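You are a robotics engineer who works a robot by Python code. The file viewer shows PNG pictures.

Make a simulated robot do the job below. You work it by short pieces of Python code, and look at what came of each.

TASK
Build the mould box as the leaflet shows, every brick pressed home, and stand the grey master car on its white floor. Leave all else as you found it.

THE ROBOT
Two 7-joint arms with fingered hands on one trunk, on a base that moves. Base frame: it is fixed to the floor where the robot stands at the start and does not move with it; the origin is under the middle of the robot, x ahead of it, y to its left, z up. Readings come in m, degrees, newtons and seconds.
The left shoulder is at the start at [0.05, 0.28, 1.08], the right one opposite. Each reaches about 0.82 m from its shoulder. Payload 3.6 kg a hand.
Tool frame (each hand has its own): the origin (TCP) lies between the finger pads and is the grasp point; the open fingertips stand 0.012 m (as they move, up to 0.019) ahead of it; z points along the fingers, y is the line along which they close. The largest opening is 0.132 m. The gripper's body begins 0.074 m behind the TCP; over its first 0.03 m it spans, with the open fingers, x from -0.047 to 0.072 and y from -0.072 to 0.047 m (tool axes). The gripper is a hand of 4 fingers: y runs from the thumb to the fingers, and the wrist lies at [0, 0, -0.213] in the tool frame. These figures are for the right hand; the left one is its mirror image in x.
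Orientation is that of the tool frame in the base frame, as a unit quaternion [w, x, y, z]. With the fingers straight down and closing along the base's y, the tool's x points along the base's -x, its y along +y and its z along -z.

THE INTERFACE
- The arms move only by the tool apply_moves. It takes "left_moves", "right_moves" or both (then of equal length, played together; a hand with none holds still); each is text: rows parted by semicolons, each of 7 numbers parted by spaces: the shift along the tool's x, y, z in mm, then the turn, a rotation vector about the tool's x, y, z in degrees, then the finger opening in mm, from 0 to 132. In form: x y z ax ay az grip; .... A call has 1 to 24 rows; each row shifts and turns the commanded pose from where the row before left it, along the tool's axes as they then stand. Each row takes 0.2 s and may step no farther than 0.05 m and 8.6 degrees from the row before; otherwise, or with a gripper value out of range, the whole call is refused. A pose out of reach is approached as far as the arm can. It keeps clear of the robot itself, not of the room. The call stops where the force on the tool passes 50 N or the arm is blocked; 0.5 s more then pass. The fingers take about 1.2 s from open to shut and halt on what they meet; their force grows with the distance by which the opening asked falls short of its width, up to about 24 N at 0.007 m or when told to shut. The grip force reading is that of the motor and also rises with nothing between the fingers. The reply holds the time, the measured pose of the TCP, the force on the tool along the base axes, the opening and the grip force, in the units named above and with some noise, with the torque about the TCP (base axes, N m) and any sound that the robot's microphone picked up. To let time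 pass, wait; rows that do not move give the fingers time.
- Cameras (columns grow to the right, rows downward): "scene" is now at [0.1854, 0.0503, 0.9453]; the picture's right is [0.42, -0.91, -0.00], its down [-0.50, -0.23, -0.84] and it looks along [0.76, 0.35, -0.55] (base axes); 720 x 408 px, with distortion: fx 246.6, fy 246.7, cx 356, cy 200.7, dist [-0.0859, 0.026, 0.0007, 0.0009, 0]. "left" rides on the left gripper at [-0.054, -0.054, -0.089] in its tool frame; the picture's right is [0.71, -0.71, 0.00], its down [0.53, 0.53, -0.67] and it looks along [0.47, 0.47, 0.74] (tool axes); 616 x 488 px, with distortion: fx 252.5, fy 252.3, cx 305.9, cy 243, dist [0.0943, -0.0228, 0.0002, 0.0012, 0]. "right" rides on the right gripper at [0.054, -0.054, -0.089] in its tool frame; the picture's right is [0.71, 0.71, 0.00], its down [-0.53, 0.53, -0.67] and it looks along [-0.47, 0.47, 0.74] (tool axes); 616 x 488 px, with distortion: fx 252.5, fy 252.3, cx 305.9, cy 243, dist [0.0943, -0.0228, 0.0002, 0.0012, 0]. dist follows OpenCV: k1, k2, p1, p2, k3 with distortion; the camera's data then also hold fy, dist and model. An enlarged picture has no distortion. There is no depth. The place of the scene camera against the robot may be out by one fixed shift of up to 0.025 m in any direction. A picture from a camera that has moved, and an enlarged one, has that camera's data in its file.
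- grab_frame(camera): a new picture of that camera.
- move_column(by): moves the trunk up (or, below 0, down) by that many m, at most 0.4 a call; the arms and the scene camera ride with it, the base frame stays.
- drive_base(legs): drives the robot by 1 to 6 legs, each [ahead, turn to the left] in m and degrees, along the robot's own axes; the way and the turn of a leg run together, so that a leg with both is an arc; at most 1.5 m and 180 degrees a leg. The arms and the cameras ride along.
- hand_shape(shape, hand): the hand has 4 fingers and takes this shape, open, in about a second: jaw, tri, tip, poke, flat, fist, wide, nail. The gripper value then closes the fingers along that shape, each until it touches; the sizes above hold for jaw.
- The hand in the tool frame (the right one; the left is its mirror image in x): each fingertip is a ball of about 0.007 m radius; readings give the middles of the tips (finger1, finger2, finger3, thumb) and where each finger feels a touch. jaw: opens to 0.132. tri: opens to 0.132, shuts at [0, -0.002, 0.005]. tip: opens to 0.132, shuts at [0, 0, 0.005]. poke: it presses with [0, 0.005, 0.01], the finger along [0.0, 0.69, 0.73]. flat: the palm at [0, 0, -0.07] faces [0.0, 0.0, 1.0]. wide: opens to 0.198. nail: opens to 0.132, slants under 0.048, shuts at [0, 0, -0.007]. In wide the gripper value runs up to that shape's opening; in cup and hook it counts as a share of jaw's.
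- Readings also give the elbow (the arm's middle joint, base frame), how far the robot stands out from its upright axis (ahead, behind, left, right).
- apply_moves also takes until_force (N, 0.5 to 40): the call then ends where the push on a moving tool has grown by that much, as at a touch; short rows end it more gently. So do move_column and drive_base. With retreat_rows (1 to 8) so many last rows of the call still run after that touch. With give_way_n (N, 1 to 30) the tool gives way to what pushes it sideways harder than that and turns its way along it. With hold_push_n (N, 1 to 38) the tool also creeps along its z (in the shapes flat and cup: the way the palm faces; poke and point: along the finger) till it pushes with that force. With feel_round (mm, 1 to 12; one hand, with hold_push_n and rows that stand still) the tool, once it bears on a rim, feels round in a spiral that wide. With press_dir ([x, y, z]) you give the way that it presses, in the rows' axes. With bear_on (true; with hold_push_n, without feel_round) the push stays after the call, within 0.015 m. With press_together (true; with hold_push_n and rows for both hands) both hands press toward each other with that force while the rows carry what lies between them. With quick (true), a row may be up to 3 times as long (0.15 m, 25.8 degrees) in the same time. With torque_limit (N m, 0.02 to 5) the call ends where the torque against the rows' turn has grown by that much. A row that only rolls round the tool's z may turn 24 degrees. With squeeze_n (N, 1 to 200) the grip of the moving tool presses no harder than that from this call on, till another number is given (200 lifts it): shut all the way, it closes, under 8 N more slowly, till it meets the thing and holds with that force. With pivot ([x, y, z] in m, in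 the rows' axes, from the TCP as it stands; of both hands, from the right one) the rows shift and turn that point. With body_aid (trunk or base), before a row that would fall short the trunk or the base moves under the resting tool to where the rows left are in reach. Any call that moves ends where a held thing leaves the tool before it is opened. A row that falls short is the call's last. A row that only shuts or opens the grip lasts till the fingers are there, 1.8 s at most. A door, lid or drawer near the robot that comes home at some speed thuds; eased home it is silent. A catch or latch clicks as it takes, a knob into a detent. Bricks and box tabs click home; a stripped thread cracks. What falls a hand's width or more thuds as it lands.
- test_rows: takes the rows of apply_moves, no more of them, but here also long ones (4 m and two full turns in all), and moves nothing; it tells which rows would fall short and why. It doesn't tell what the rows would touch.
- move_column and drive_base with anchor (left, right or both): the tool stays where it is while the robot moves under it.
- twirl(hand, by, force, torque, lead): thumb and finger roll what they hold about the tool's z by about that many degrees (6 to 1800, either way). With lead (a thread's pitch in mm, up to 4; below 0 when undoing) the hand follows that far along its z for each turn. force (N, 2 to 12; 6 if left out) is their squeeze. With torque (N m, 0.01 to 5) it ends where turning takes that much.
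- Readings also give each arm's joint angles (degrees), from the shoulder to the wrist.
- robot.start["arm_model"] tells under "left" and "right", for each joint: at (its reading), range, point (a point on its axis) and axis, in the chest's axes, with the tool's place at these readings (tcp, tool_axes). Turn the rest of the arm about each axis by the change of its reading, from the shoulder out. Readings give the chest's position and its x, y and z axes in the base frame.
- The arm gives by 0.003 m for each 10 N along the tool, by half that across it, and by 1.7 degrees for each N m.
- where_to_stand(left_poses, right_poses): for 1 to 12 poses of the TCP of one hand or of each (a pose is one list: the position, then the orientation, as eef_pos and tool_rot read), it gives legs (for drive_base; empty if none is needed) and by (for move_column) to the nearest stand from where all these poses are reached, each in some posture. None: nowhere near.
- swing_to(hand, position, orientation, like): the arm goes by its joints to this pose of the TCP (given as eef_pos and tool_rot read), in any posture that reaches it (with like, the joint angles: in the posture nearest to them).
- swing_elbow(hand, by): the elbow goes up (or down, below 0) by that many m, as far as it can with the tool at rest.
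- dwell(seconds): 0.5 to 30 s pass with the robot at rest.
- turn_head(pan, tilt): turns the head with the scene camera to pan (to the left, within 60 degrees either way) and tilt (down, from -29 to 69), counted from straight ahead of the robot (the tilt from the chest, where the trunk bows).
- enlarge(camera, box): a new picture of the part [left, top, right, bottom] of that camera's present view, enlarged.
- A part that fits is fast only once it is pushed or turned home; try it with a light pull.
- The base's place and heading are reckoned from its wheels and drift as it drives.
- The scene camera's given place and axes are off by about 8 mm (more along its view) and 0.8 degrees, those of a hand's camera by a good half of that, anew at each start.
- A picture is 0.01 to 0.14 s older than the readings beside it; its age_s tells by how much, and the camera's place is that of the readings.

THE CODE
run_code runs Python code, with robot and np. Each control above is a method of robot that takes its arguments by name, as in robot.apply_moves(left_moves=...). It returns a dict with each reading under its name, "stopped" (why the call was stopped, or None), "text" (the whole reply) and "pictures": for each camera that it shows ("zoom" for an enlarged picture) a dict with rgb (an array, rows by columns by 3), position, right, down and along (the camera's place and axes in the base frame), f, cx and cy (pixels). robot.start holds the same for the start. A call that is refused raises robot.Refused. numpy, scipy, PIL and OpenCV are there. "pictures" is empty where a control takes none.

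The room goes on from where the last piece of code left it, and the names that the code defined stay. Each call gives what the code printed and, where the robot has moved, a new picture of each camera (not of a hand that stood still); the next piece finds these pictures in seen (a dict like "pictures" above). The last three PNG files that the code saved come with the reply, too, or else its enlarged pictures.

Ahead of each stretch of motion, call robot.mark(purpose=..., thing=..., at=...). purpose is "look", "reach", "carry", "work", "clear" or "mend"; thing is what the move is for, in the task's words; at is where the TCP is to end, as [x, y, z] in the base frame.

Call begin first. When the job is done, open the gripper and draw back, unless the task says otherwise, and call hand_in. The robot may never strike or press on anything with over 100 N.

Request:
begin()

```text
The code runs in /workdir/runs/start0.
time: 0.0
left_eef_pos: [0.3947, 0.3804, 0.9719]
left_tool_rot: [0.0, 0.0, 1.0, 0.0]
left_wrist_force: [0.0, -0.1, -0.8]
left_wrist_torque: [0.03, 0.02, -0.02]
left_opening: 0.132
left_grip_force: 0.0
left_shape: jaw
left_fingertips: [[-0.073, 0.0009, 0.0043], [-0.0005, 0.0725, 0.0051], [0.0734, 0.0003, 0.0047], [0.0003, -0.0733, 0.005]]
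left_joint angles: [55.6, 81.6, -28.4, 114.9, -80.6, 108.0, -42.5]
left_elbow: [0.1888, 0.5599, 1.0944]
right_eef_pos: [0.4172, -0.0213, 0.9968]
right_tool_rot: [0.0, -0.001, 1.0, 0.0]
right_wrist_force: [-0.5, 0.4, -0.2]
right_wrist_torque: [-0.01, -0.01, -0.02]
right_opening: 0.1317
right_grip_force: 0.0
right_shape: jaw
right_fingertips: [[0.072, 0.0, 0.0054], [-0.0002, 0.0714, 0.005], [-0.071, 0.0007, 0.0041], [0.0, -0.0735, 0.0048]]
right_joint angles: [93.3, 26.0, -53.5, 92.0, 93.0, -109.4, -4.5]
right_elbow: [0.3651, -0.2886, 1.1132]
trunk travel left (down, up): [-0.35, 0.326]
robot x, y, heading: [0.003, -0.0047, -0.1]
stands out: [0.498, 0.25, 0.632, 0.359]
chest position: [0.0147, 0.0012, 1.0737]
chest axes: [[0.998, 0.0, -0.0635], [0.0, 1.0, -0.0001], [0.0635, 0.0001, 0.998]]
head pan, tilt: [25.0, 33.3]
at 0 s; pictures: scene, right, left
```

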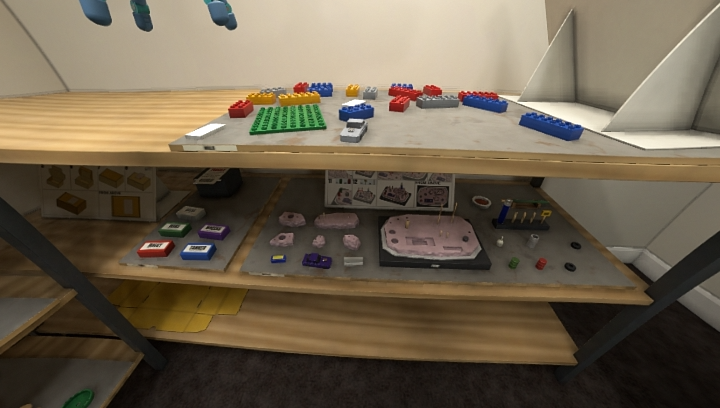

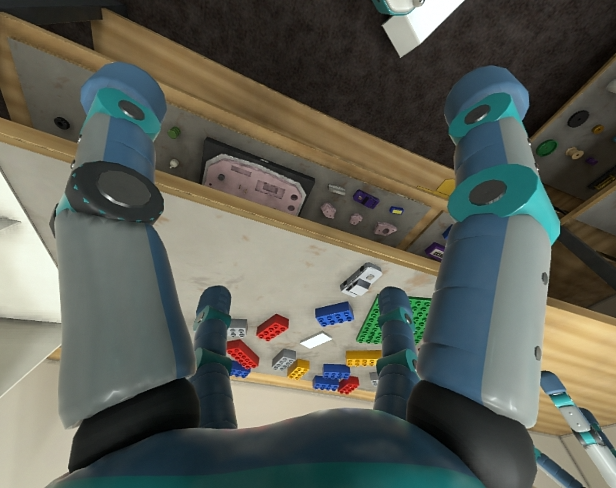

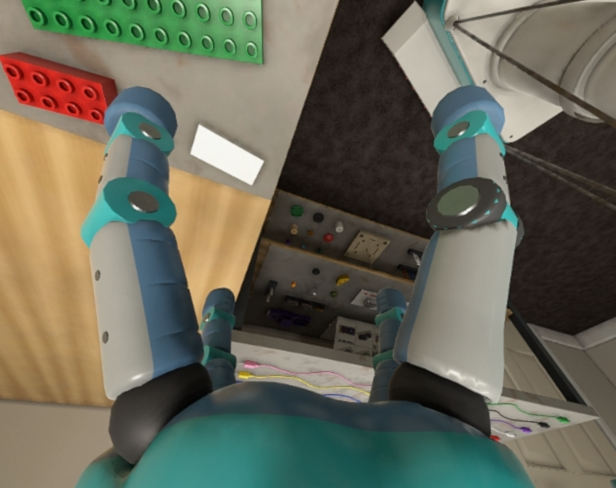

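```python
import json
print({k:(v if k not in('pictures','text') else '...') for k,v in robot.start.items()})
from PIL import Image
def sv(p,name):
    Image.fromarray(p['rgb']).save(name)
r=robot.enlarge(camera='scene',box=[170,60,410,170]); sv(r['pictures']['zoom'],'a.png'); print({k:v for k,v in r['pictures']['zoom'].items() if k!='rgb'}, r['pictures']['zoom']['rgb'].shape)
r=robot.enlarge(camera='scene',box=[370,60,610,170]); sv(r['pictures']['zoom'],'b.png')
r=robot.enlarge(camera='scene',box=[300,150,480,260]); sv(r['pictures']['zoom'],'c.png')
```

```text
{'stopped': None, 'text': '...', 'time': 0.0, 'left_eef_pos': [0.3947, 0.3804, 0.9719], 'left_tool_rot': [0.0, 0.0, 1.0, 0.0], 'left_wrist_force': [0.0, -0.1, -0.8], 'left_wrist_torque': [0.03, 0.02, -0.02], 'left_opening': 0.132, 'left_grip_force': 0.0, 'left_shape': 'jaw', 'left_fingertips': [[-0.073, 0.0009, 0.0043], [-0.0005, 0.0725, 0.0051], [0.0734, 0.0003, 0.0047], [0.0003, -0.0733, 0.005]], 'left_joint angles': [55.6, 81.6, -28.4, 114.9, -80.6, 108.0, -42.5], 'left_elbow': [0.1888, 0.5599, 1.0944], 'right_eef_pos': [0.4172, -0.0213, 0.9968], 'right_tool_rot': [0.0, -0.001, 1.0, 0.0], 'right_wrist_force': [-0.5, 0.4, -0.2], 'right_wrist_torque': [-0.01, -0.01, -0.02], 'right_opening': 0.1317, 'right_grip_force': 0.0, 'right_shape': 'jaw', 'right_fingertips': [[0.072, 0.0, 0.0054], [-0.0002, 0.0714, 0.005], [-0.071, 0.0007, 0.0041], [0.0, -0.0735, 0.0048]], 'right_joint angles': [93.3, 26.0, -53.5, 92.0, 93.0, -109.4, -4.5], 'right_elbow': [0.3651, -0.2886, 1.1132], 'trunk travel left (down, up)': [-0.35, 0.326], 'robot x, y, heading': [0.003, -0.0047, -0.1], 'stands out': [0.498, 0.25, 0.632, 0.359], 'chest position': [0.0147, 0.0012, 1.0737], 'chest axes': [[0.998, 0.0, -0.0635], [0.0, 1.0, -0.0001], [0.0635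, 0.0001, 0.998]], 'head pan, tilt': [25.0, 33.3], 'pictures': '...', 'arm_model': {'left': {'at': [55.55, 81.58, -28.43, 114.91, -80.61, 108.01, -42.52], 'range': [[-66.0, 170.0], [-23.0, 147.0], [-147.0, 147.0], [2.0, 144.0], [-164.0, 164.0], [-115.0, 115.0], [-172.0, 172.0]], 'point': [[0.0189, 0.2145, 0.0015], [0.0355, 0.28, 0.0098], [0.0688, 0.3674, 0.0129], [0.1715, 0.5614, 0.0319], [0.2487, 0.5174, 0.0699], [0.3705, 0.3801, 0.1383], [0.374, 0.3801, 0.0834]], 'axis': [[0.0003, -0.9553, -0.2956], [0.5649, -0.2437, 0.7883], [-0.3563, -0.9338, -0.0333], [0.3855, -0.1144, -0.9156], [-0.6219, 0.7008, -0.3494], [0.7354, 0.676, 0.0469], [-0.0635, -0.0001, 0.998]], 'slides': [False, False, False, False, False, False, False], 'tcp': [0.384, 0.3801, -0.0741], 'tool_axes': [[-0.998, -0.0001, -0.0635], [-0.0001, 1.0, 0.0001], [0.0635, 0.0001, -0.998]]}, 'right': {'at': [93.29, 25.97, -53.47, 92.02, 92.95, -109.37, -4.5], 'range': [[-66.0, 170.0], [-23.0, 147.0], [-147.0, 147.0], [2.0, 144.0], [-164.0, 164.0], [-115.0, 115.0], [-172.0, 172.0]], 'point': [[0.0189, -0.2146, 0.0014], [0.039, -0.2764, 0.0218], [0.1313, -0.2885, 0.0312], [0.3493, -0.2893, 0.063], [0.3831, -0.2055, 0.0972], [0.3935, -0.0213, 0.1631], [0.397, -0.0213, 0.1082]], 'axis': [[-0.0003, -0.9554, 0.2955], [0.0583, -0.295, -0.9537], [0.9866, -0.129, 0.1003], [-0.1377, -0.3265, 0.9351], [0.0531, 0.9403, 0.3362], [0.9948, -0.079, 0.0638], [0.0641, 0.0004, -0.9979]], 'slides': [False, False, False, False, False, False, False], 'tcp': [0.4071, -0.0213, -0.0494], 'tool_axes': [[-0.9979, 0.0006, -0.0641], [0.0005, 1.0, 0.0004], [0.0641, 0.0004, -0.9979]]}}}
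{'position': array([0.1854, 0.0503, 0.9453]), 'right': array([ 4.232e-01, -9.060e-01, -3.000e-04]), 'down': array([-0.4979, -0.2323, -0.8355]), 'along': array([ 0.7569,  0.3538, -0.5495]), 'f': 698.0, 'cx': 562.5, 'cy': 462.0, 'age_s': 0.031} (411, 720, 3)
at 0 s; pictures: a.png, b.png, c.png
```

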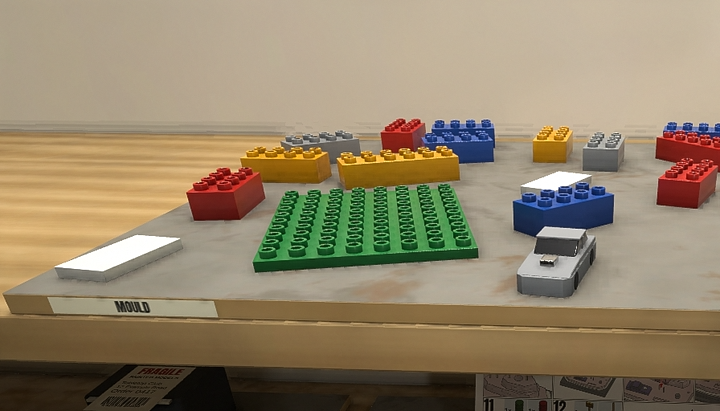

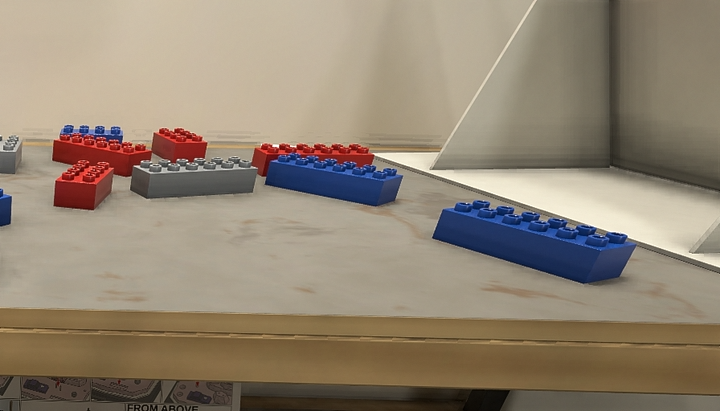

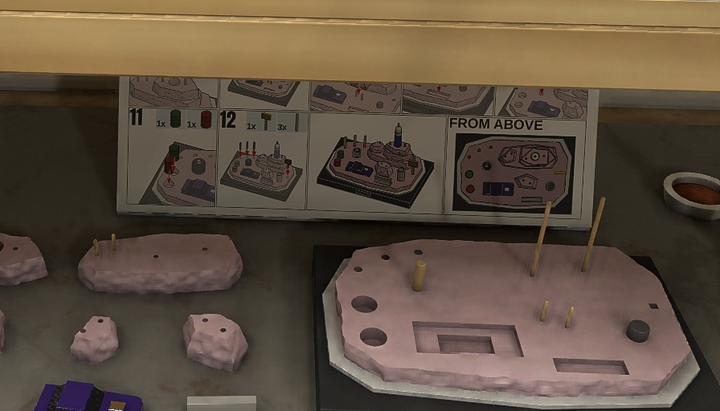

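```python
S0=robot.start['pictures']
for k in S0: print(k,{a:b for a,b in S0[k].items() if a!='rgb'})
robot.mark(purpose='look',thing='leaflet',at=[0.4172,-0.0213,0.9968])
r=robot.turn_head(pan=-25,tilt=20)
print(r['text'])
```

```text
scene {'position': array([0.1854, 0.0503, 0.9453]), 'right': array([ 4.232e-01, -9.060e-01, -3.000e-04]), 'down': array([-0.4979, -0.2323, -0.8355]), 'along': array([ 0.7569,  0.3538, -0.5495]), 'f': 246.6, 'cx': 356.0, 'cy': 200.7, 'fy': 246.7, 'dist': array([-0.0859,  0.026 ,  0.0007,  0.0009,  0.    ]), 'model': 'radial', 'age_s': 0.031}
right {'position': array([ 0.3638, -0.0751,  1.0829]), 'right': array([-7.070e-01,  7.072e-01, -6.000e-04]), 'down': array([0.5256, 0.5259, 0.6688]), 'along': array([ 0.4733,  0.4726, -0.7434]), 'f': 252.5, 'cx': 305.9, 'cy': 243.0, 'fy': 252.3, 'dist': array([ 0.0943, -0.0228,  0.0002,  0.0012,  0.    ]), 'model': 'radial', 'age_s': 0.041}
left {'position': array([0.4478, 0.3278, 1.0611]), 'right': array([-7.078e-01, -7.064e-01,  4.000e-04]), 'down': array([-0.5249,  0.5264,  0.6688]), 'along': array([-0.4726,  0.4732, -0.7434]), 'f': 252.5, 'cx': 305.9, 'cy': 243.0, 'fy': 252.3, 'dist': array([ 0.0943, -0.0228,  0.0002,  0.0012,  0.    ]), 'model': 'radial', 'age_s': 0.041}
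time: 1.6
left_eef_pos: [0.3933, 0.3796, 0.9715]
left_tool_rot: [-0.001, 0.0, 1.0, 0.0]
left_wrist_force: [-0.1, 0.7, 0.3]
left_wrist_torque: [0.0, 0.02, -0.03]
left_opening: 0.132
left_grip_force: 0.0
left_shape: jaw
left_fingertips: [[-0.073, 0.0009, 0.0043], [-0.0005, 0.0725, 0.0051], [0.0734, 0.0003, 0.0047], [0.0003, -0.0733, 0.005]]
left_joint angles: [55.5, 81.5, -28.5, 114.9, -80.6, 108.0, -42.5]
left_elbow: [0.1908, 0.5637, 1.0913]
right_eef_pos: [0.4173, -0.0216, 0.9964]
right_tool_rot: [-0.001, -0.001, 1.0, 0.0]
right_wrist_force: [-0.1, 0.5, 0.7]
right_wrist_torque: [-0.02, 0.01, 0.05]
right_opening: 0.1317
right_grip_force: 0.0
right_shape: jaw
right_fingertips: [[0.072, 0.0, 0.0054], [-0.0002, 0.0714, 0.005], [-0.071, 0.0007, 0.0041], [0.0, -0.0735, 0.0048]]
right_joint angles: [93.2, 26.0, -53.5, 92.0, 93.0, -109.4, -4.5]
right_elbow: [0.3697, -0.2917, 1.116]
trunk travel left (down, up): [-0.35, 0.326]
robot x, y, heading: [0.003, -0.0047, -0.1]
stands out: [0.498, 0.25, 0.632, 0.359]
chest position: [0.0147, 0.0012, 1.0737]
chest axes: [[0.998, 0.0, -0.0635], [0.0, 1.0, 0.0], [0.0635, 0.0, 0.998]]
head pan, tilt: [-25.0, 20.1]
at 2 s; pictures: scene
```

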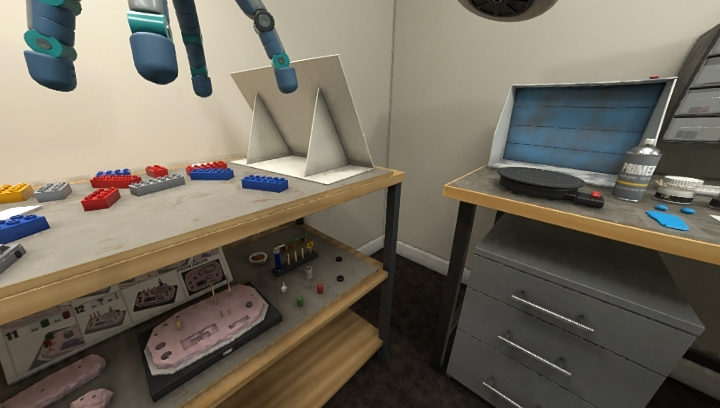

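```python
import cv2
def ray(p,u,v):
    f=p['f']; fy=p.get('fy',f)
    if 'dist' in p and p['dist'] is not None:
        K=np.array([[f,0,p['cx']],[0,fy,p['cy']],[0,0,1.]])
        q=cv2.undistortPointsIter(np.array([[[u,v]]],float),K,np.array(p['dist'],float),None,None,(cv2.TERM_CRITERIA_COUNT|cv2.TERM_CRITERIA_EPS,100,1e-9))[0,0]
    else: q=np.array([(u-p['cx'])/f,(v-p['cy'])/fy])
    d=q[0]*np.array(p['right'])+q[1]*np.array(p['down'])+np.array(p['along'])
    return np.array(p['position'],float),d/np.linalg.norm(d)
def onz(p,u,v,z):
    o,d=ray(p,u,v); return o+d*(z-o[2])/d[2]
def tri(*obs):
    A=np.zeros((3,3));b=np.zeros(3);rs=[]
    for p,u,v in obs:
        o,d=ray(p,u,v);M=np.eye(3)-np.outer(d,d);A+=M;b+=M@o;rs.append((o,M))
    X=np.linalg.solve(A,b)
    return X,[round(float(np.linalg.norm(M@(X-o))),4) for o,M in rs]
def proj(p,X):
    X=np.atleast_2d(np.array(X,float))-np.array(p['position'])
    x=X@np.array(p['right']);y=X@np.array(p['down']);z=X@np.array(p['along'])
    x=x/z;y=y/z
    if 'dist' in p and p['dist'] is not None:
        k1,k2,p1,p2,k3=p['dist'];r2=x*x+y*y;c=1+k1*r2+k2*r2*r2+k3*r2**3
        x,y=x*c+2*p1*x*y+p2*(r2+2*x*x),y*c+p1*(r2+2*y*y)+2*p2*x*y
    return np.stack([p['f']*x+p['cx'],p.get('fy',p['f'])*y+p['cy']],-1)
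def zoom(cam,box,name=None):
    z=robot.enlarge(camera=cam,box=box)['pictures']['zoom']
    if name: sv(z,name)
    return z
np.set_printoptions(precision=4,suppress=True)
S1=seen['scene']
zr=zoom('right',[200,250,440,410],'a.png')
zl=zoom('left',[0,0,300,220],'b.png')
zs=zoom('scene',[210,40,410,200],'c.png')
```

```text
at 2 s; pictures: a.png, b.png, c.png
```

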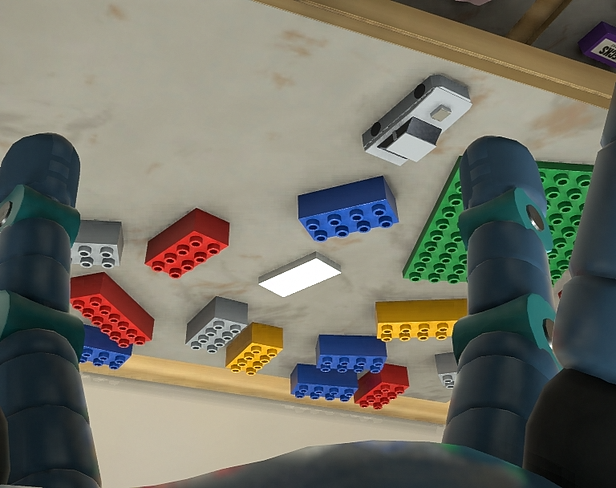

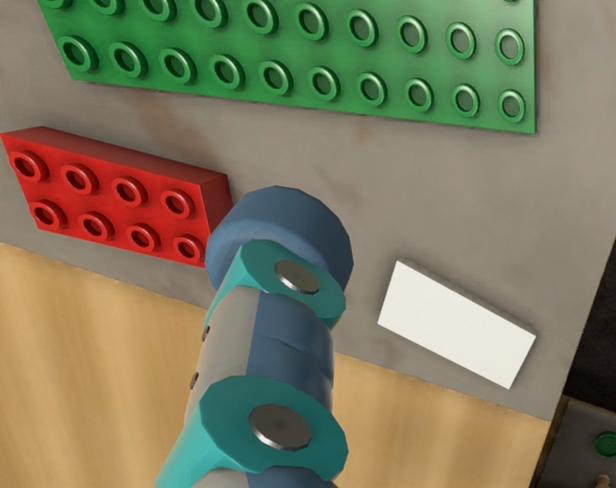

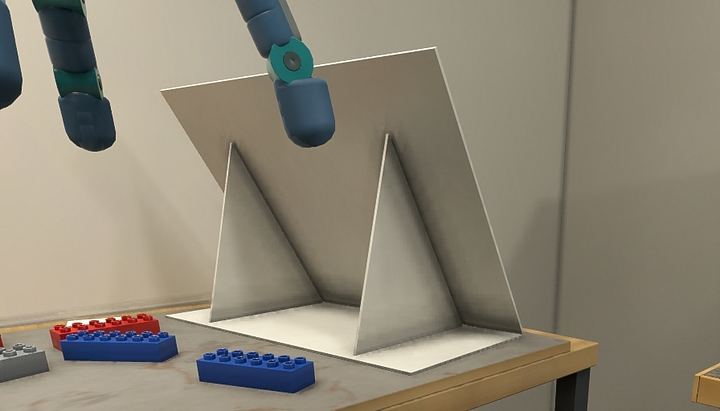

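```python
za={'position': np.array([0.1854, 0.0503, 0.9453]), 'right': np.array([ 4.232e-01, -9.060e-01, -3.000e-04]), 'down': np.array([-0.4979, -0.2323, -0.8355]), 'along': np.array([ 0.7569,  0.3538, -0.5495]), 'f': 698.0, 'cx': 562.5, 'cy': 462.0}
print('plate FL top',tri((za,253,262),(zl,535,132)))
print('plate BL top',tri((za,284,190),(zl,73,80)))
print('tile',tri((za,55,268),(zl,511,388)),tri((za,107,273),(zl,535,337)),tri((za,182,238),(zl,397,261)))
print('plate BR',tri((za,454,187),(zr,403,276)))
print('car',tri((za,549,260),(zr,441,112)))
for z in (0.84,0.85,0.86):
  print(z,[onz(zs,*q,z) for q in [(167,316),(412,373),(523,336),(598,343)]])
print(onz(S0['scene'],169,146,0.85),onz(S0['scene'],690,157,.85))
```

```text
plate FL top (array([0.4518, 0.3665, 0.8282]), [0.0056, 0.0056])
plate BL top (array([0.5663, 0.4555, 0.8351]), [0.0089, 0.0089])
tile (array([0.3985, 0.4504, 0.8307]), [0.0052, 0.0052]) (array([0.4065, 0.4234, 0.8293]), [0.0063, 0.0063]) (array([0.4643, 0.4361, 0.8308]), [0.0067, 0.0067])
plate BR (array([0.6427, 0.3503, 0.8296]), [0.0029, 0.0029])
car (array([0.5034, 0.2041, 0.8335]), [0.0032, 0.0032])
0.84 [array([ 0.9743, -0.0155,  0.84  ]), array([ 0.6293, -0.1975,  0.84  ]), array([ 0.7078, -0.3414,  0.84  ]), array([ 0.6513, -0.3919,  0.84  ])]
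0.85 [array([ 0.9158, -0.0183,  0.85  ]), array([ 0.5966, -0.1867,  0.85  ]), array([ 0.6693, -0.3198,  0.85  ]), array([ 0.617 , -0.3666,  0.85  ])]
0.86 [array([ 0.8573, -0.0212,  0.86  ]), array([ 0.5639, -0.1759,  0.86  ]), array([ 0.6307, -0.2983,  0.86  ]), array([ 0.5826, -0.3412,  0.86  ])]
[0.3295 0.3547 0.85  ] [ 0.5422 -0.1716  0.85  ]
at 2 s; pictures: none, as the robot has not moved
```

```python
from scipy.spatial.transform import Rotation as Rot
def q2R(q): return Rot.from_quat([q[1],q[2],q[3],q[0]]).as_matrix()
def R2q(R):
    q=Rot.from_matrix(R).as_quat(); return [float(q[3]),float(q[0]),float(q[1]),float(q[2])]
z=0.815
A,B,C,D=[onz(zs,*q,z) for q in [(167,316),(412,373),(523,336),(598,343)]]
w=(A-B)/np.linalg.norm(A-B)
def onplane(p,u,v,P0,n):
    o,d=ray(p,u,v); return o+d*((P0-o)@n)/(d@n)
T1=onplane(zs,437,47,C,w); T2=onplane(zs,161,90,A,w)
print(A,B,C,D,T1,T2)
up=(T1-C)/np.linalg.norm(T1-C); n=np.cross(w,up); print(n,np.linalg.norm(T1-C))
Lc=(C+T2)/2; print('centre',Lc)
print('other table',onz(S1,443,186,.8),onz(S1,487,166,.8),onz(S1,719,240,.8))
print('booth top',[onplane(S1,u,v,onz(S1,490,166,.8),np.array([.37,-.93,0])) for u,v in [(513,85),(676,77)]])
# table leg/floor
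print(onz(S1,385,362,0),onz(S1,438,368,0))
```

```text
[ 1.1206 -0.0084  0.815 ] [ 0.711  -0.2245  0.815 ] [ 0.8043 -0.3953  0.815 ] [ 0.7372 -0.4553  0.815 ] [ 0.7365 -0.2668  1.0909] [ 1.1409 -0.0468  1.098 ]
[ 0.4128 -0.7825  0.4661] 0.3117919936239606
centre [ 0.9726 -0.2211  0.9565]
other table [ 0.6267 -0.4935  0.8   ] [ 0.747  -0.8119  0.8   ] [ 0.2423 -0.6712  0.8   ]
booth top [array([ 0.7172, -0.8325,  1.0594]), array([ 0.4185, -0.9513,  1.0566])]
[ 0.7777 -0.4599  0.    ] [ 0.6597 -0.6409  0.    ]
at 2 s; pictures: none, as the robot has not moved
```

```python
th=np.radians(21.3); V=np.array([np.cos(th),np.sin(th),0]); U=np.array([np.sin(th),-np.cos(th),0])
def uv(P): return np.array([P@U,P@V,P[2]])
for nm,q in dict(red_far=(378,398),blue_far=(324,392),blue2=(351,363),yel6=(420,330),yel4=(254,358),grey4=(216,335),red4=(183,257),blue4=(350,221),red6=(112,323),blueR=(100,355),greyR=(95,255)).items():
    P=onz(zr,*q,0.842); print(nm,P,uv(P))
print('edge',[uv(onz(zr,*q,0.82)) for q in [(258,0),(600,110),(132,355),(445,402)]])
print('edge',[uv(onz(S0['left'],*q,0.82)) for q in [(339,0),(272,198),(0,110)]])
print('plate',[uv(onz(zl,*q,0.826)) for q in [(535,132),(73,80)]], uv(onz(zr,403,276,.826)))
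print('blue6',[uv(onz(zs,*q,0.815)) for q in [(198,381),(293,392),(63,360),(160,361),(50,347)]])
# base outline as seen
print([onz(S0['left'],*q,0.15) for q in [(383,38),(436,118),(415,2),(510,143),(616,60)]])
print([onz(S0['right'],*q,0.15) for q in [(383,25),(401,57),(465,0)]])
```

```text
red_far [0.7977 0.5053 0.842 ] [-0.181   0.9267  0.842 ]
blue_far [0.8249 0.4553 0.842 ] [-0.1245  0.9339  0.842 ]
blue2 [0.76  0.42  0.842] [-0.1152  0.8606  0.842 ]
yel6 [0.6741 0.4082 0.842 ] [-0.1355  0.7764  0.842 ]
yel4 [0.8142 0.3499 0.842 ] [-0.0303  0.8857  0.842 ]
grey4 [0.8023 0.2939 0.842 ] [0.0177 0.8542 0.842 ]
red4 [0.7215 0.1904 0.842 ] [0.0847 0.7414 0.842 ]
blue4 [0.6061 0.239  0.842 ] [-0.0025  0.6515  0.842 ]
red6 [0.8456 0.2179 0.842 ] [0.1042 0.867  0.842 ]
blueR [0.9063 0.2485 0.842 ] [0.0977 0.9346 0.842 ]
greyR [0.7637 0.1442 0.842 ] [0.143 0.764 0.842]
edge [array([0.1216, 0.5159, 0.82  ]), array([-0.1014,  0.5127,  0.82  ]), array([0.0597, 0.9791, 0.82  ]), array([-0.2895,  0.9639,  0.82  ])]
edge [array([-0.1331,  0.5165,  0.82  ]), array([-0.2952,  0.5103,  0.82  ]), array([-0.3074,  0.7391,  0.82  ])]
plate [array([-0.1829,  0.5519,  0.826 ]), array([-0.2306,  0.6962,  0.826 ])] [-0.0925  0.7282  0.826 ]
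blue6 [array([0.3171, 0.7007, 0.815 ]), array([0.3598, 0.6099, 0.815 ]), array([0.2524, 0.8732, 0.815 ]), array([0.3192, 0.798 , 0.815 ]), array([0.2574, 0.9475, 0.815 ])]
[array([0.2507, 0.2288, 0.15  ]), array([-0.0437,  0.2188,  0.15  ]), array([0.2514, 0.1366, 0.15  ]), array([-0.3004,  0.0865,  0.15  ]), array([-0.2566, -0.1832,  0.15  ])]
[array([0.2486, 0.1033, 0.15  ]), array([0.2495, 0.1991, 0.15  ]), array([0.0799, 0.2137, 0.15  ])]
at 2 s; pictures: none, as the robot has not moved
```

```python
def Rdown(yaw):
    # tool z down, tool y along base heading 'yaw' (deg)
    y=np.array([np.cos(np.radians(yaw)),np.sin(np.radians(yaw)),0]); z=np.array([0,0,-1.]); return np.stack([np.cross(y,z),y,z],1)
def P_(u,v,z): return U*u+V*v+np.array([0,0,z])
def pose(p,R): return [float(x) for x in p]+R2q(R)
for nm,kw in [('far left',dict(left_poses=[pose(P_(-.18,.93,.835),Rdown(111))])),
   ('far right',dict(right_poses=[pose(P_(.1,.93,.835),Rdown(111))])),
   ('both',dict(left_poses=[pose(P_(-.14,.63,.835),Rdown(111)),pose(P_(-.14,.86,.835),Rdown(111))],right_poses=[pose(P_(-.14,.63,.835),Rdown(111)),pose(P_(.25,.8,.835),Rdown(111))]))]:
    r=robot.where_to_stand(**kw); print(nm,r['text'] if r else r)
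```

```text
far left legs: [[0.0, 45.0], [0.2121, 0.0], [0.0, -105.0]]
by: 0.0
far right legs: [[0.0, 45.0], [0.2121, 0.0], [0.0, 45.0]]
by: 0.0
both legs: None
by: None
at 2 s; pictures: scene
```

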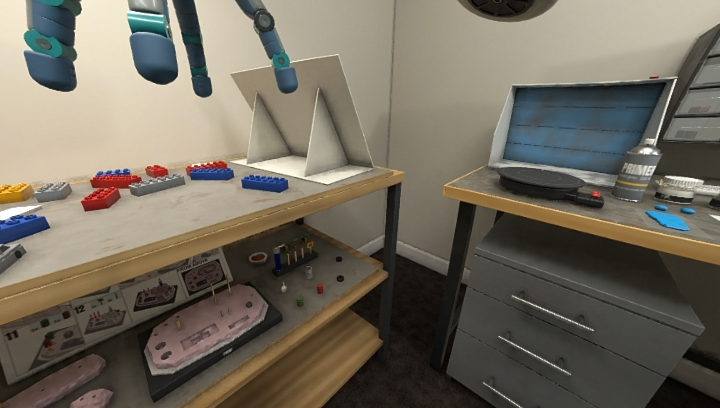

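```python
print('left shelf top edge',[onz(S0['left'],*q,0.81) for q in [(240,345),(375,375),(520,397),(592,405),(520,440)]])
print('left shelf floor',[onz(S0['left'],*q,0.0) for q in [(275,188),(430,228)]],[onz(S0['left'],*q,0.15) for q in [(275,188),(430,228)]])
zoom('left',[200,170,616,488],'a.png')
AM=robot.start['arm_model']
def fk(side,q,full=False):
    m=AM[side]; R=np.eye(3); t=np.zeros(3); pts=[];axs=[]
    for i in range(7):
        a=np.array(m['axis'][i]);a=a/np.linalg.norm(a);p=np.array(m['point'][i])
        pts.append(R@p+t);axs.append(R@a)
        Ri=Rot.from_rotvec(a*np.radians(q[i]-m['at'][i])).as_matrix()
        t=R@(p-Ri@p)+t; R=R@Ri
    P=R@np.array(m['tcp'])+t; Rt=R@np.array(m['tool_axes']).T
    return (P,Rt,np.array(pts),np.array(axs)) if full else (P,Rt)
from scipy.optimize import least_squares
def ik(side,P,R,chest,q0,w=0.002):
    cp,cR=chest; Pc=cR.T@(P-cp); Rc=cR.T@R
    rg=np.array(AM[side]['range'],float); q0=np.clip(q0,rg[:,0]+2.1,rg[:,1]-2.1)
    def f(q):
        p,r=fk(side,q); return np.r_[(p-Pc)*10,Rot.from_matrix(r@Rc.T).as_rotvec(),w*np.radians(q-q0)]
    s=least_squares(f,q0,bounds=(rg[:,0]+2,rg[:,1]-2),max_nfev=80)
    return s.x,np.linalg.norm(s.fun[:3])/10,np.degrees(np.linalg.norm(s.fun[3:6]))
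def Rz(a): return Rot.from_euler('z',a,degrees=True).as_matrix()
def chest_at(x,y,hd,h=0):
    return (np.array([x,y,0])+Rz(hd)@np.array([0.0117,0.0059,1.0737+h]), Rz(hd)@np.array(robot.start['chest axes']).T)
print(fk('right',AM['right']['at']))
```

```text
left shelf top edge [array([0.1857, 0.7808, 0.81  ]), array([-0.1294,  0.6721,  0.81  ]), array([-0.4754,  0.4766,  0.81  ]), array([-0.6413,  0.3639,  0.81  ]), array([-0.9127,  0.6179,  0.81  ])]
left shelf floor [array([0.1223, 0.8594, 0.    ]), array([-0.6134,  0.4676,  0.    ])] [array([0.1683, 0.7842, 0.15  ]), array([-0.4634,  0.4478,  0.15  ])]
(array([ 0.4071, -0.0213, -0.0494]), array([[-0.9979,  0.0005,  0.0641],
       [ 0.0006,  1.    ,  0.0004],
       [-0.0641,  0.0004, -0.9979]]))
at 2 s; pictures: a.png
```

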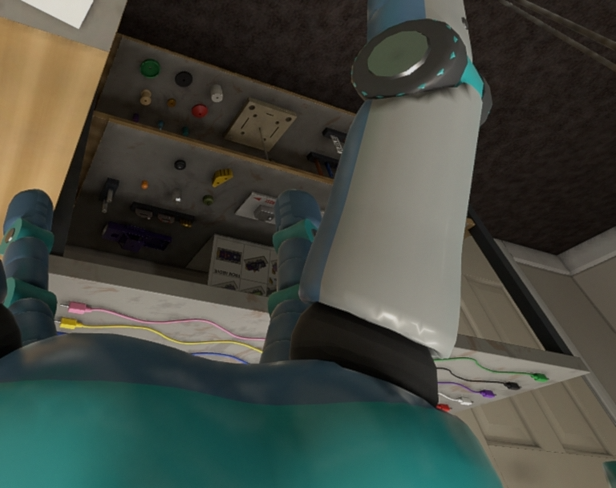

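```python
from scipy.optimize import minimize
CAMP=np.array([0.054,-0.054,-0.089]); 
_R0=q2R([0.0,-0.001,1.0,0.0]); CAMR=_R0.T@np.stack([S0['right']['right'],S0['right']['down'],S0['right']['along']],1)
print(CAMR, _R0.T@(S0['right']['position']-np.array(robot.start['right_eef_pos'])))
Lcorn=np.array([C,T1,T2,C+T2-T1]); Ln=n
def look_cost(q,chest,show=False):
    p,r,pts,_=fk('right',q,True); cp,cR=chest; P=cp+cR@p; R=cR@r
    c=P+R@CAMP; Rc=R@CAMR
    d=Lcorn-c; dist=np.linalg.norm(d,axis=1); res=(-d@Ln)/dist**2
    X=d@Rc; px=252.5*X[:,0]/np.maximum(X[:,2],.01)+306; py=252.5*X[:,1]/np.maximum(X[:,2],.01)+243
    pen=np.sum(np.maximum(0,185-px)**2+np.maximum(0,px-435)**2+np.maximum(0,py-275)**2+np.maximum(0,15-py)**2)*1e-3
    clear=(P-Lcorn[1])@Ln
    pen+=max(0,0.16-clear)**2*500+max(0,1.05-P[2])**2*500
    pen+=max(0,25-q[3])**2*.01
    mv=np.sum(np.radians(q-q_now)**2)*0.02
    if show: print('P',P,'uv',uv(P),'z',R[:,2],'cam',c,'res',res,'px',px.round(),py.round(),'q',q.round(),'turn',np.degrees(Rot.from_matrix(R@(Rz(hd)@_R0).T).magnitude()))
    return -res.min()*2+pen+mv
q_now=np.array(AM['right']['at']); rg=np.array(AM['right']['range'])
for (x,y,hd,h) in [(0,0,0,.12),(0,0,45,.12),(0.119,0.135,66,.12),(0.15,0.07,30,.12)]:
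    ch=chest_at(x,y,hd,h);best=None
    rng=np.random.default_rng(0)
    for k in range(6):
        q0=np.clip(q_now+rng.normal(0,30,7)*(k>0),rg[:,0]+6,rg[:,1]-6)
        s=minimize(lambda q:look_cost(q*50,ch),q0/50,bounds=[((a+6)/50,(b-6)/50) for a,b in rg],method='SLSQP',options=dict(maxiter=80))
        if best is None or s.fun<best.fun: best=s
    print((x,y,hd,h),best.fun); look_cost(best.x*50,ch,True)
```

```text
[[ 0.7056 -0.5267 -0.4742]
 [ 0.7086  0.5248  0.4717]
 [ 0.0006 -0.6688  0.7434]] [ 0.0535 -0.0537 -0.0861]
(0, 0, 0, 0.12) -0.619583065157493
P [ 0.7366 -0.4684  1.2073] uv [0.7039 0.5161 1.2073] z [ 0.7706  0.3678 -0.5204] cam [ 0.7146 -0.5516  1.287 ] res [1.1961 2.5424 0.6503 0.5103] px [435. 272. 185. 308.] [209. 276. 111.  92.] q [ 95.  36.  87.  25. 158.  78. -51.] turn 112.7355842718061
(0, 0, 45, 0.12) -0.8710735498774027
P [ 0.7949 -0.4565  1.1658] uv [0.7141 0.5748 1.1658] z [ 0.6936  0.5384 -0.4785] cam [ 0.7851 -0.525   1.2605] res [1.3968 3.0792 0.7941 0.6137] px [391. 197. 185. 334.] [268. 277.  14.  77.] q [  48.   85.  118.   34.  -11. -104.   90.] turn 104.12251571056116
(0.119, 0.135, 66, 0.12) -0.6085069667728565
P [ 0.8695 -0.2844  1.3836] uv [0.5809 0.7068 1.3836] z [ 0.557  -0.1979 -0.8066] cam [ 0.8532 -0.3246  1.4926] res [0.6018 1.5741 0.8953 0.4724] px [436. 428. 183. 264.] [185. 276. 204. 151.] q [ 164.  103.  -21.   42.  -47. -105.  138.] turn 39.02407118348733
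(0.15, 0.07, 30, 0.12) -1.0930320164452465
P [ 0.8389 -0.401   1.1767] uv [0.6783 0.6359 1.1767] z [ 0.3296  0.2377 -0.9137] cam [ 0.8138 -0.4963  1.2402] res [1.4712 3.4722 0.8596 0.6525] px [434. 436. 184. 206.] [ 15. 275. 271. 131.] q [  20.   97.   14.   50.   92.  -99. -138.] turn 28.653989231605525
at 2 s; pictures: none, as the robot has not moved
```

```python
def look_cost2(q,ch):
    p,r=fk('right',q); t=Rot.from_matrix(ch[1]@r@(Rz(hd)@_R0).T).magnitude()
    return look_cost(q,ch)+0.15*t*t
for (x,y,hd,h) in [(0,0,45,.12),(0.066,0.024,40,.12),(0.09,0.04,45,.12),(0.09,0.04,45,.2)]:
    ch=chest_at(x,y,hd,h);res=[]
    rng=np.random.default_rng(1)
    for k in range(4):
        q0=np.clip((q_now if k<2 else np.array([20,97,14,50,92,-99,-138.]))+rng.normal(0,20,7)*(k%2),rg[:,0]+6,rg[:,1]-6)
        s=minimize(lambda q:look_cost2(q*50,ch),q0/50,bounds=[((a+6)/50,(b-6)/50) for a,b in rg],method='SLSQP',options=dict(maxiter=80))
        res.append(s)
    best=min(res,key=lambda s:s.fun)
    print((x,y,hd,h),[round(s.fun,2) for s in res]); look_cost(best.x*50,ch,True)
```

```text
(0, 0, 45, 0.12) [np.float64(1273562.25), np.float64(268035.54), np.float64(-0.95), np.float64(-0.95)]
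P [ 0.8254 -0.3844  1.1912] uv [0.658  0.6293 1.1912] z [ 0.3957  0.1155 -0.9111] cam [ 0.7927 -0.4706  1.2638] res [1.2707 3.529  0.8075 0.5823] px [435. 435. 185. 221.] [ 40. 276. 275. 146.] q [  75.  102.  -59.   25.   98.  -87. -147.] turn 24.350082226821588
(0.066, 0.024, 40, 0.12) [np.float64(389919.59), np.float64(1155291.07), np.float64(-1.09), np.float64(-1.09)]
P [ 0.8427 -0.4029  1.191 ] uv [0.6815 0.6388 1.191 ] z [ 0.3404  0.1949 -0.9198] cam [ 0.8181 -0.4952  1.2591] res [1.4025 3.3375 0.8838 0.6566] px [435. 436. 184. 213.] [ 35. 276. 271. 136.] q [  75.  101.  -56.   25.  101.  -93. -151.] turn 24.2136190002876
(0.09, 0.04, 45, 0.12) [np.float64(-0.72), np.float64(1742633.04), np.float64(-1.11), np.float64(-1.11)]
P [ 0.8514 -0.4077  1.2056] uv [0.6891 0.6452 1.2056] z [ 0.3341  0.1679 -0.9274] cam [ 0.8294 -0.4978  1.2773] res [1.3612 3.1624 0.9258 0.6767] px [435. 436. 184. 216.] [ 52. 276. 271. 139.] q [  84.  111.  -74.   25.  108.  -94. -158.] turn 22.359893185212723
(0.09, 0.04, 45, 0.2) [np.float64(-0.64), np.float64(1936640.47), np.float64(-1.15), np.float64(-1.15)]
P [ 0.8689 -0.4141  1.2348] uv [0.7014 0.6592 1.2348] z [ 0.3128  0.1019 -0.9443] cam [ 0.8515 -0.4987  1.3142] res [1.2708 2.8496 1.0006 0.7061] px [429. 436. 184. 219.] [ 82. 275. 275. 149.] q [  67.  109.  -77.   25.  122.  -85. -162.] turn 20.462819744721603
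at 2 s; pictures: none, as the robot has not moved
```

```python
LOG=[]
def keep(tag,r=None,cams=('scene','right','left')):
    out={}
    for c in cams:
        g=robot.grab_frame(camera=c); out[c]=g['pictures'][c]
    LOG.append((tag,r,out)); return out
def brief(r,side='right'):
    print('t',r['time'],'stopped',r['stopped'],'pos',r[side+'_eef_pos'],'rot',r[side+'_tool_rot'],'F',r[side+'_wrist_force'],'open',r[side+'_opening'],'grip',r[side+'_grip_force'],'q',r[side+'_joint angles'])
robot.mark(purpose='look',thing='leaflet',at=[0.84,-0.40,1.22])
r=robot.move_column(by=0.15); brief(r); print(r['chest position'],r['chest axes'])
K1=keep('raised',r)
r=robot.drive_base(legs=[[0.07,40]]); print(r['text'])
cur=r
```

```text
t 3.9 stopped None pos [0.4175, -0.0221, 1.143] rot [-0.001, -0.001, 1.0, 0.0] F [-0.3, 0.5, 0.2] open 0.1317 grip 0.0 q [87.3, 22.1, -49.0, 89.2, 87.9, -113.5, -7.0]
[0.0025, 0.0002, 1.2234] [[0.9999, 0.0, -0.0111], [0.0, 1.0, -0.0001], [0.0111, 0.0001, 0.9999]]
time: 6.3
left_eef_pos: [0.1499, 0.5393, 1.1225]
left_tool_rot: [-0.001, -0.332, 0.943, 0.0]
left_wrist_force: [-0.6, 0.8, 0.1]
left_wrist_torque: [0.01, 0.03, -0.01]
left_opening: 0.132
left_grip_force: 0.0
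left_shape: jaw
left_fingertips: [[-0.073, 0.0009, 0.0043], [-0.0005, 0.0725, 0.0051], [0.0734, 0.0003, 0.0047], [0.0003, -0.0733, 0.005]]
left_joint angles: [54.7, 79.0, -30.6, 112.4, -82.3, 108.6, -43.7]
left_elbow: [-0.1238, 0.5461, 1.2391]
right_eef_pos: [0.4191, 0.2433, 1.1451]
right_tool_rot: [0.0, -0.332, 0.943, 0.0]
right_wrist_force: [0.2, 0.9, -0.2]
right_wrist_torque: [0.01, 0.0, 0.01]
right_opening: 0.1317
right_grip_force: 0.0
right_shape: jaw
right_fingertips: [[0.072, 0.0, 0.0054], [-0.0002, 0.0714, 0.005], [-0.071, 0.0007, 0.0041], [0.0, -0.0735, 0.0048]]
right_joint angles: [87.5, 21.9, -49.1, 88.9, 87.9, -113.5, -7.1]
right_elbow: [0.5352, 0.0021, 1.2447]
trunk travel left (down, up): [-0.501, 0.175]
robot x, y, heading: [0.0835, -0.0019, 38.9]
stands out: [0.499, 0.25, 0.629, 0.355]
chest position: [0.0839, -0.002, 1.2239]
chest axes: [[0.7792, 0.6267, -0.011], [-0.6267, 0.7793, -0.0002], [0.0084, 0.007, 0.9999]]
head pan, tilt: [-25.0, 20.1]
at 6 s; pictures: scene, right, left
```

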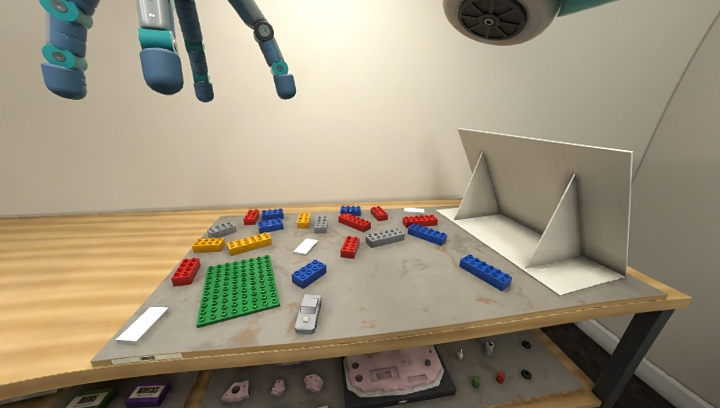

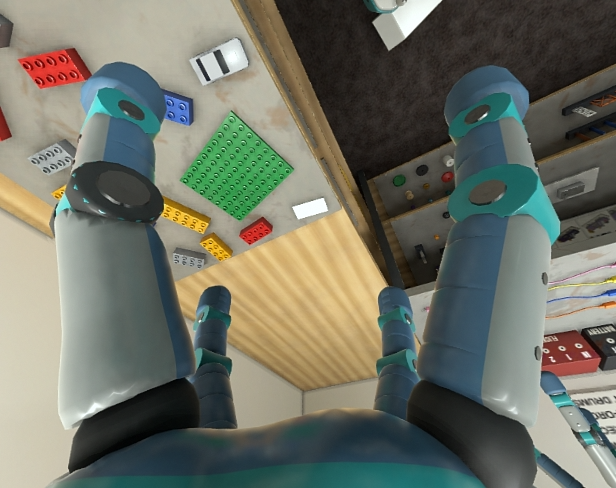

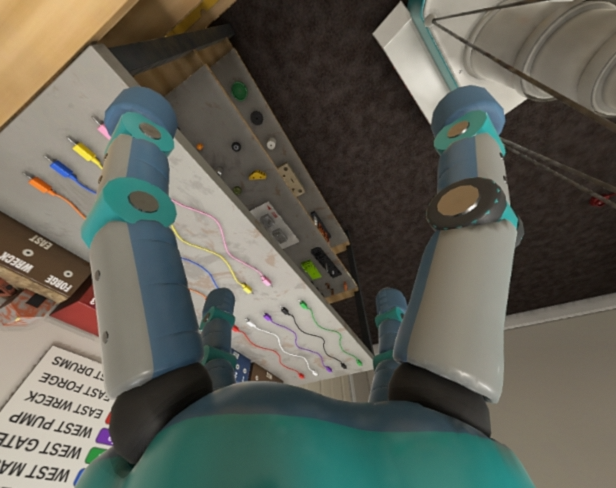

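```python
K2=keep('stand1',cur)
z2a=zoom('scene',[110,195,340,345],'a.png')
z2b=zoom('scene',[300,190,520,310],'b.png')
z2c=zoom('scene',[420,110,700,320],'c.png')
z2r=zoom('right',[160,80,340,280])
z2r2=zoom('right',[0,0,280,180])
```

```text
at 6 s; pictures: a.png, b.png, c.png
```

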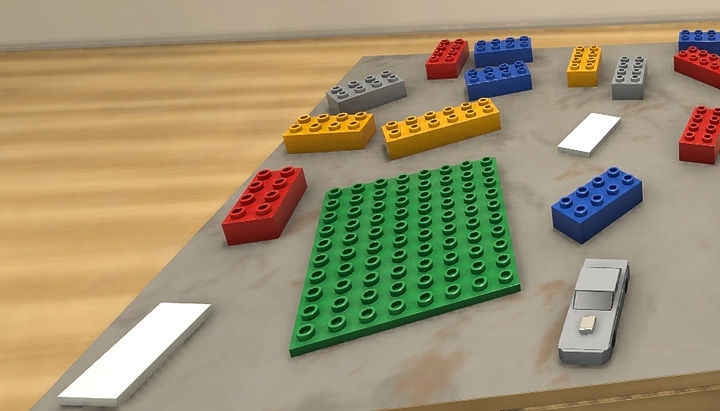

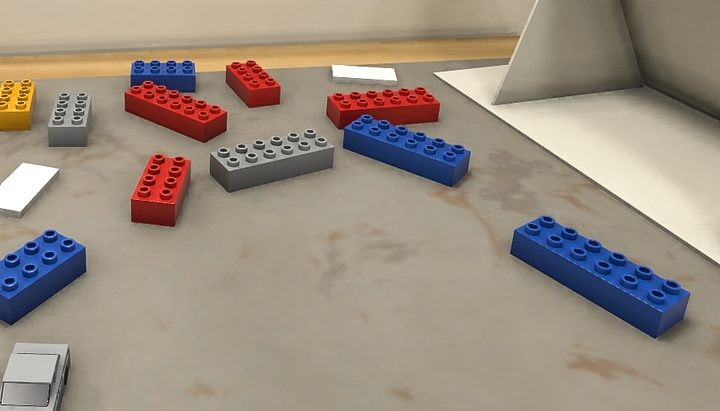

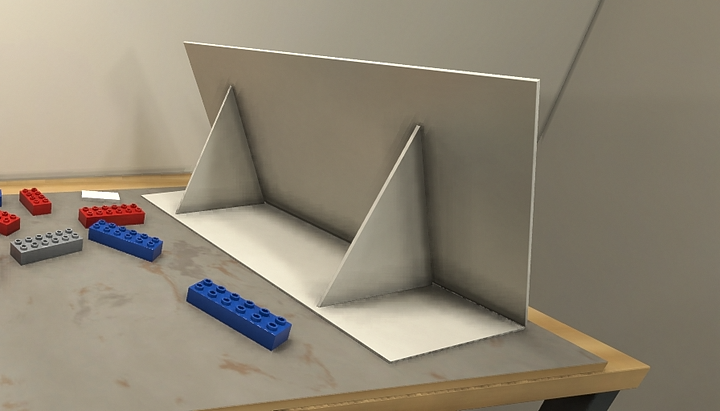

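```python
for nm,a,b in [('T1',(437,47),(539,80)),('T2',(161,90),(184,42)),('C',(523,336),(526,327)),('B',(412,373),(390,361)),('A',(167,316),(141,195))]:
    print(nm,tri((zs,*a),(z2c,*b)))
print('plate',tri((za,253,262),(z2a,290,349)),tri((za,479,248),(z2a,521,285)),tri((za,454,187),(z2a,497,160)))
print('plate r',tri((K2['right'],293,169),(zl,535,132)),tri((K2['right'],180,180),(zr,403,276)))
```

```text
T1 (array([ 0.7064, -0.2517,  1.0813]), [0.0042, 0.0042])
T2 (array([ 1.0629, -0.0441,  1.0851]), [0.0042, 0.0042])
C (array([ 0.781 , -0.3791,  0.8188]), [0.0037, 0.0037])
B (array([ 0.6904, -0.214 ,  0.8186]), [0.0046, 0.0046])
A (array([ 1.0573, -0.0076,  0.8231]), [0.0047, 0.0047])
plate (array([0.4731, 0.3823, 0.82  ]), [0.0002, 0.0002]) (array([0.5497, 0.277 , 0.8209]), [0.0004, 0.0004]) (array([0.671 , 0.3709, 0.8247]), [0.0002, 0.0002])
plate r (array([0.4529, 0.3737, 0.8017]), [0.0054, 0.0054]) (array([0.6565, 0.3656, 0.8172]), [0.0017, 0.0017])
at 6 s; pictures: none, as the robot has not moved
```

```python
from scipy.spatial.transform import Slerp
from scipy.interpolate import PchipInterpolator
def getpose(r,side='right'): return np.array(r[side+'_eef_pos'],float),q2R(r[side+'_tool_rot'])
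def chest_of(r): return np.array(r['chest position'],float),np.array(r['chest axes'],float).T
def rows_from(poses,P,R,grips):
    out=[]
    for (p,r),g in zip(poses,grips):
        d=R.T@(p-P)*1000; a=np.degrees(Rot.from_matrix(R.T@r).as_rotvec())
        out.append('%.2f %.2f %.2f %.3f %.3f %.3f %.1f'%(*d,*a,g)); P,R=p,r
    return '; '.join(out)
def bez(pts,t):
    pts=[np.array(p,float) for p in pts]
    while len(pts)>1: pts=[(1-t)*a+t*b for a,b in zip(pts[:-1],pts[1:])]
    return pts[0]
def curve(ctrl,R0,R1,rv=None,t0=0.0,t1=1.0,step=0.044,rstep=7.8,nmin=2):
    # Bezier through ctrl; turn from R0 to R1 (rv: world rotation vector, if given) between t0 and t1; eased
    ts=np.linspace(0,1,401); ps=np.array([bez(ctrl,t) for t in ts])
    if rv is None: rv=Rot.from_matrix(R1@R0.T).as_rotvec()
    s=np.clip((ts-t0)/(t1-t0),0,1); s=0.5*s+0.5*(3*s*s-2*s**3)
    cost=np.maximum(np.linalg.norm(np.diff(ps,axis=0),axis=1)/step,np.diff(s)*np.degrees(np.linalg.norm(rv))/rstep)+1e-9
    cum=np.r_[0,np.cumsum(cost)]; L=cum[-1]
    n=max(nmin,int(np.ceil(L+1.0))); wts=np.ones(n); wts[0]=.55; wts[-1]=.45
    cs=np.cumsum(wts)/wts.sum()*L; tt=np.interp(cs,cum,ts)
    return [(bez(ctrl,t),Rot.from_rotvec(rv*np.interp(t,ts,s)).as_matrix()@R0) for t in tt]
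g=robot.grab_frame(camera='right'); print([k for k in g if k not in('text',)])
C=np.array([0.781,-0.379,0.819]);T1=np.array([0.706,-0.252,1.081]);T2=np.array([1.063,-0.044,1.085])
Lcorn=np.array([C,T1,T2,C+T2-T1]); Ln=np.cross(T2-T1,T1-C); Ln/=np.linalg.norm(Ln); print(Ln)
ch=chest_of(cur); hd=38.9; q_now=np.array(cur['right_joint angles'])
s=minimize(lambda q:look_cost2(q*50,ch)+max(0,40-q[3]*50)**2*.01,np.array([75,101,-56,35,101,-93,-151])/50,bounds=[((a+10)/50,(b-10)/50) for a,b in rg],method='SLSQP',options=dict(maxiter=100))
look_cost(s.x*50,ch,True)
p,r_=fk('right',s.x*50); Pl=ch[0]+ch[1]@p; Rl=ch[1]@r_
P0,R0=getpose(cur)
path=curve([P0,np.array([0.62,0.0,1.24]),np.array([0.74,-0.25,1.26]),Pl],R0,Rl)
print(len(path)); rows=rows_from(path,P0,R0,[132]*len(path))
print(robot.test_rows(right_moves=rows)['text'])
print([ (np.round(p,2).tolist()) for p,_ in path])
```

```text
['stopped', 'taken', 'pictures']
[ 0.4346 -0.7553  0.4905]
P [ 0.8463 -0.3885  1.1741] uv [0.6694 0.6473 1.1741] z [ 0.2326  0.2809 -0.9311] cam [ 0.8406 -0.4861  1.2388] res [1.6353 3.1969 1.1643 0.8672] px [435. 436. 184. 201.] [ 31. 276. 265. 113.] q [  59.  101.  -57.   40.  116.  -89. -148.] turn 26.466594736884154
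19
every row is in reach
right fingertips at the last pose, as now bent (base frame): [[0.809, -0.443, 1.145], [0.789, -0.346, 1.169], [0.886, -0.333, 1.197], [0.907, -0.431, 1.173]]
[[0.43, 0.23, 1.15], [0.46, 0.19, 1.16], [0.48, 0.16, 1.17], [0.51, 0.13, 1.18], [0.53, 0.09, 1.19], [0.56, 0.06, 1.2], [0.58, 0.02, 1.21], [0.61, -0.01, 1.22], [0.63, -0.05, 1.22], [0.65, -0.09, 1.23], [0.68, -0.12, 1.23], [0.7, -0.16, 1.23], [0.72, -0.2, 1.23], [0.74, -0.23, 1.22], [0.77, -0.27, 1.22], [0.79, -0.31, 1.21], [0.81, -0.34, 1.2], [0.84, -0.37, 1.18], [0.85, -0.39, 1.17]]
at 6 s; pictures: scene
```

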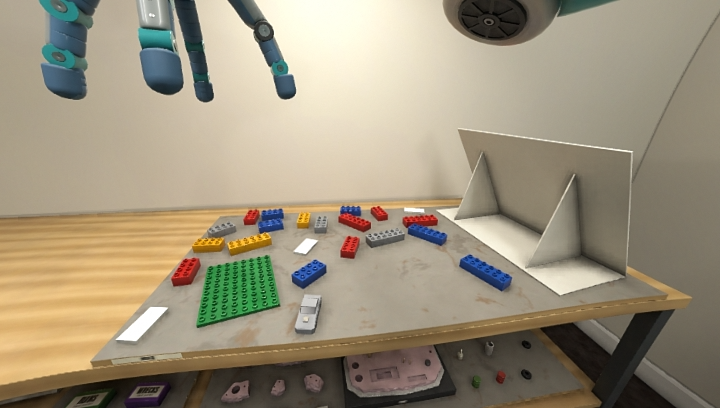

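```python
robot.mark(purpose='look',thing='leaflet',at=[float(x) for x in Pl])
r=robot.hand_shape(shape='tip',hand='right'); print(r['right_fingertips'],r['right_opening'])
P0,R0=getpose(r)
path=curve([P0,np.array([0.62,0.0,1.24]),np.array([0.74,-0.25,1.26]),Pl],R0,Rl)
r=robot.apply_moves(right_moves=rows_from(path,P0,R0,[132]*len(path))); brief(r); cur=r
K3=keep('leaflet',cur)
zL=zoom('right',[160,10,460,300],'a.png')
```

```text
[[0.0919, -0.0001, -0.0051], [-0.0002, 0.0714, 0.005], [-0.0919, -0.0007, -0.0047], [0.0, -0.0735, 0.0048]] 0.1318
t 11.5 stopped None pos [0.8463, -0.3878, 1.1709] rot [0.169, -0.452, 0.873, 0.075] F [-0.7, 0.8, -0.2] open 0.1319 grip 0.0 q [62.9, 101.1, -60.9, 38.8, 116.9, -89.1, -149.0]
at 12 s; pictures: scene, right, a.png
```

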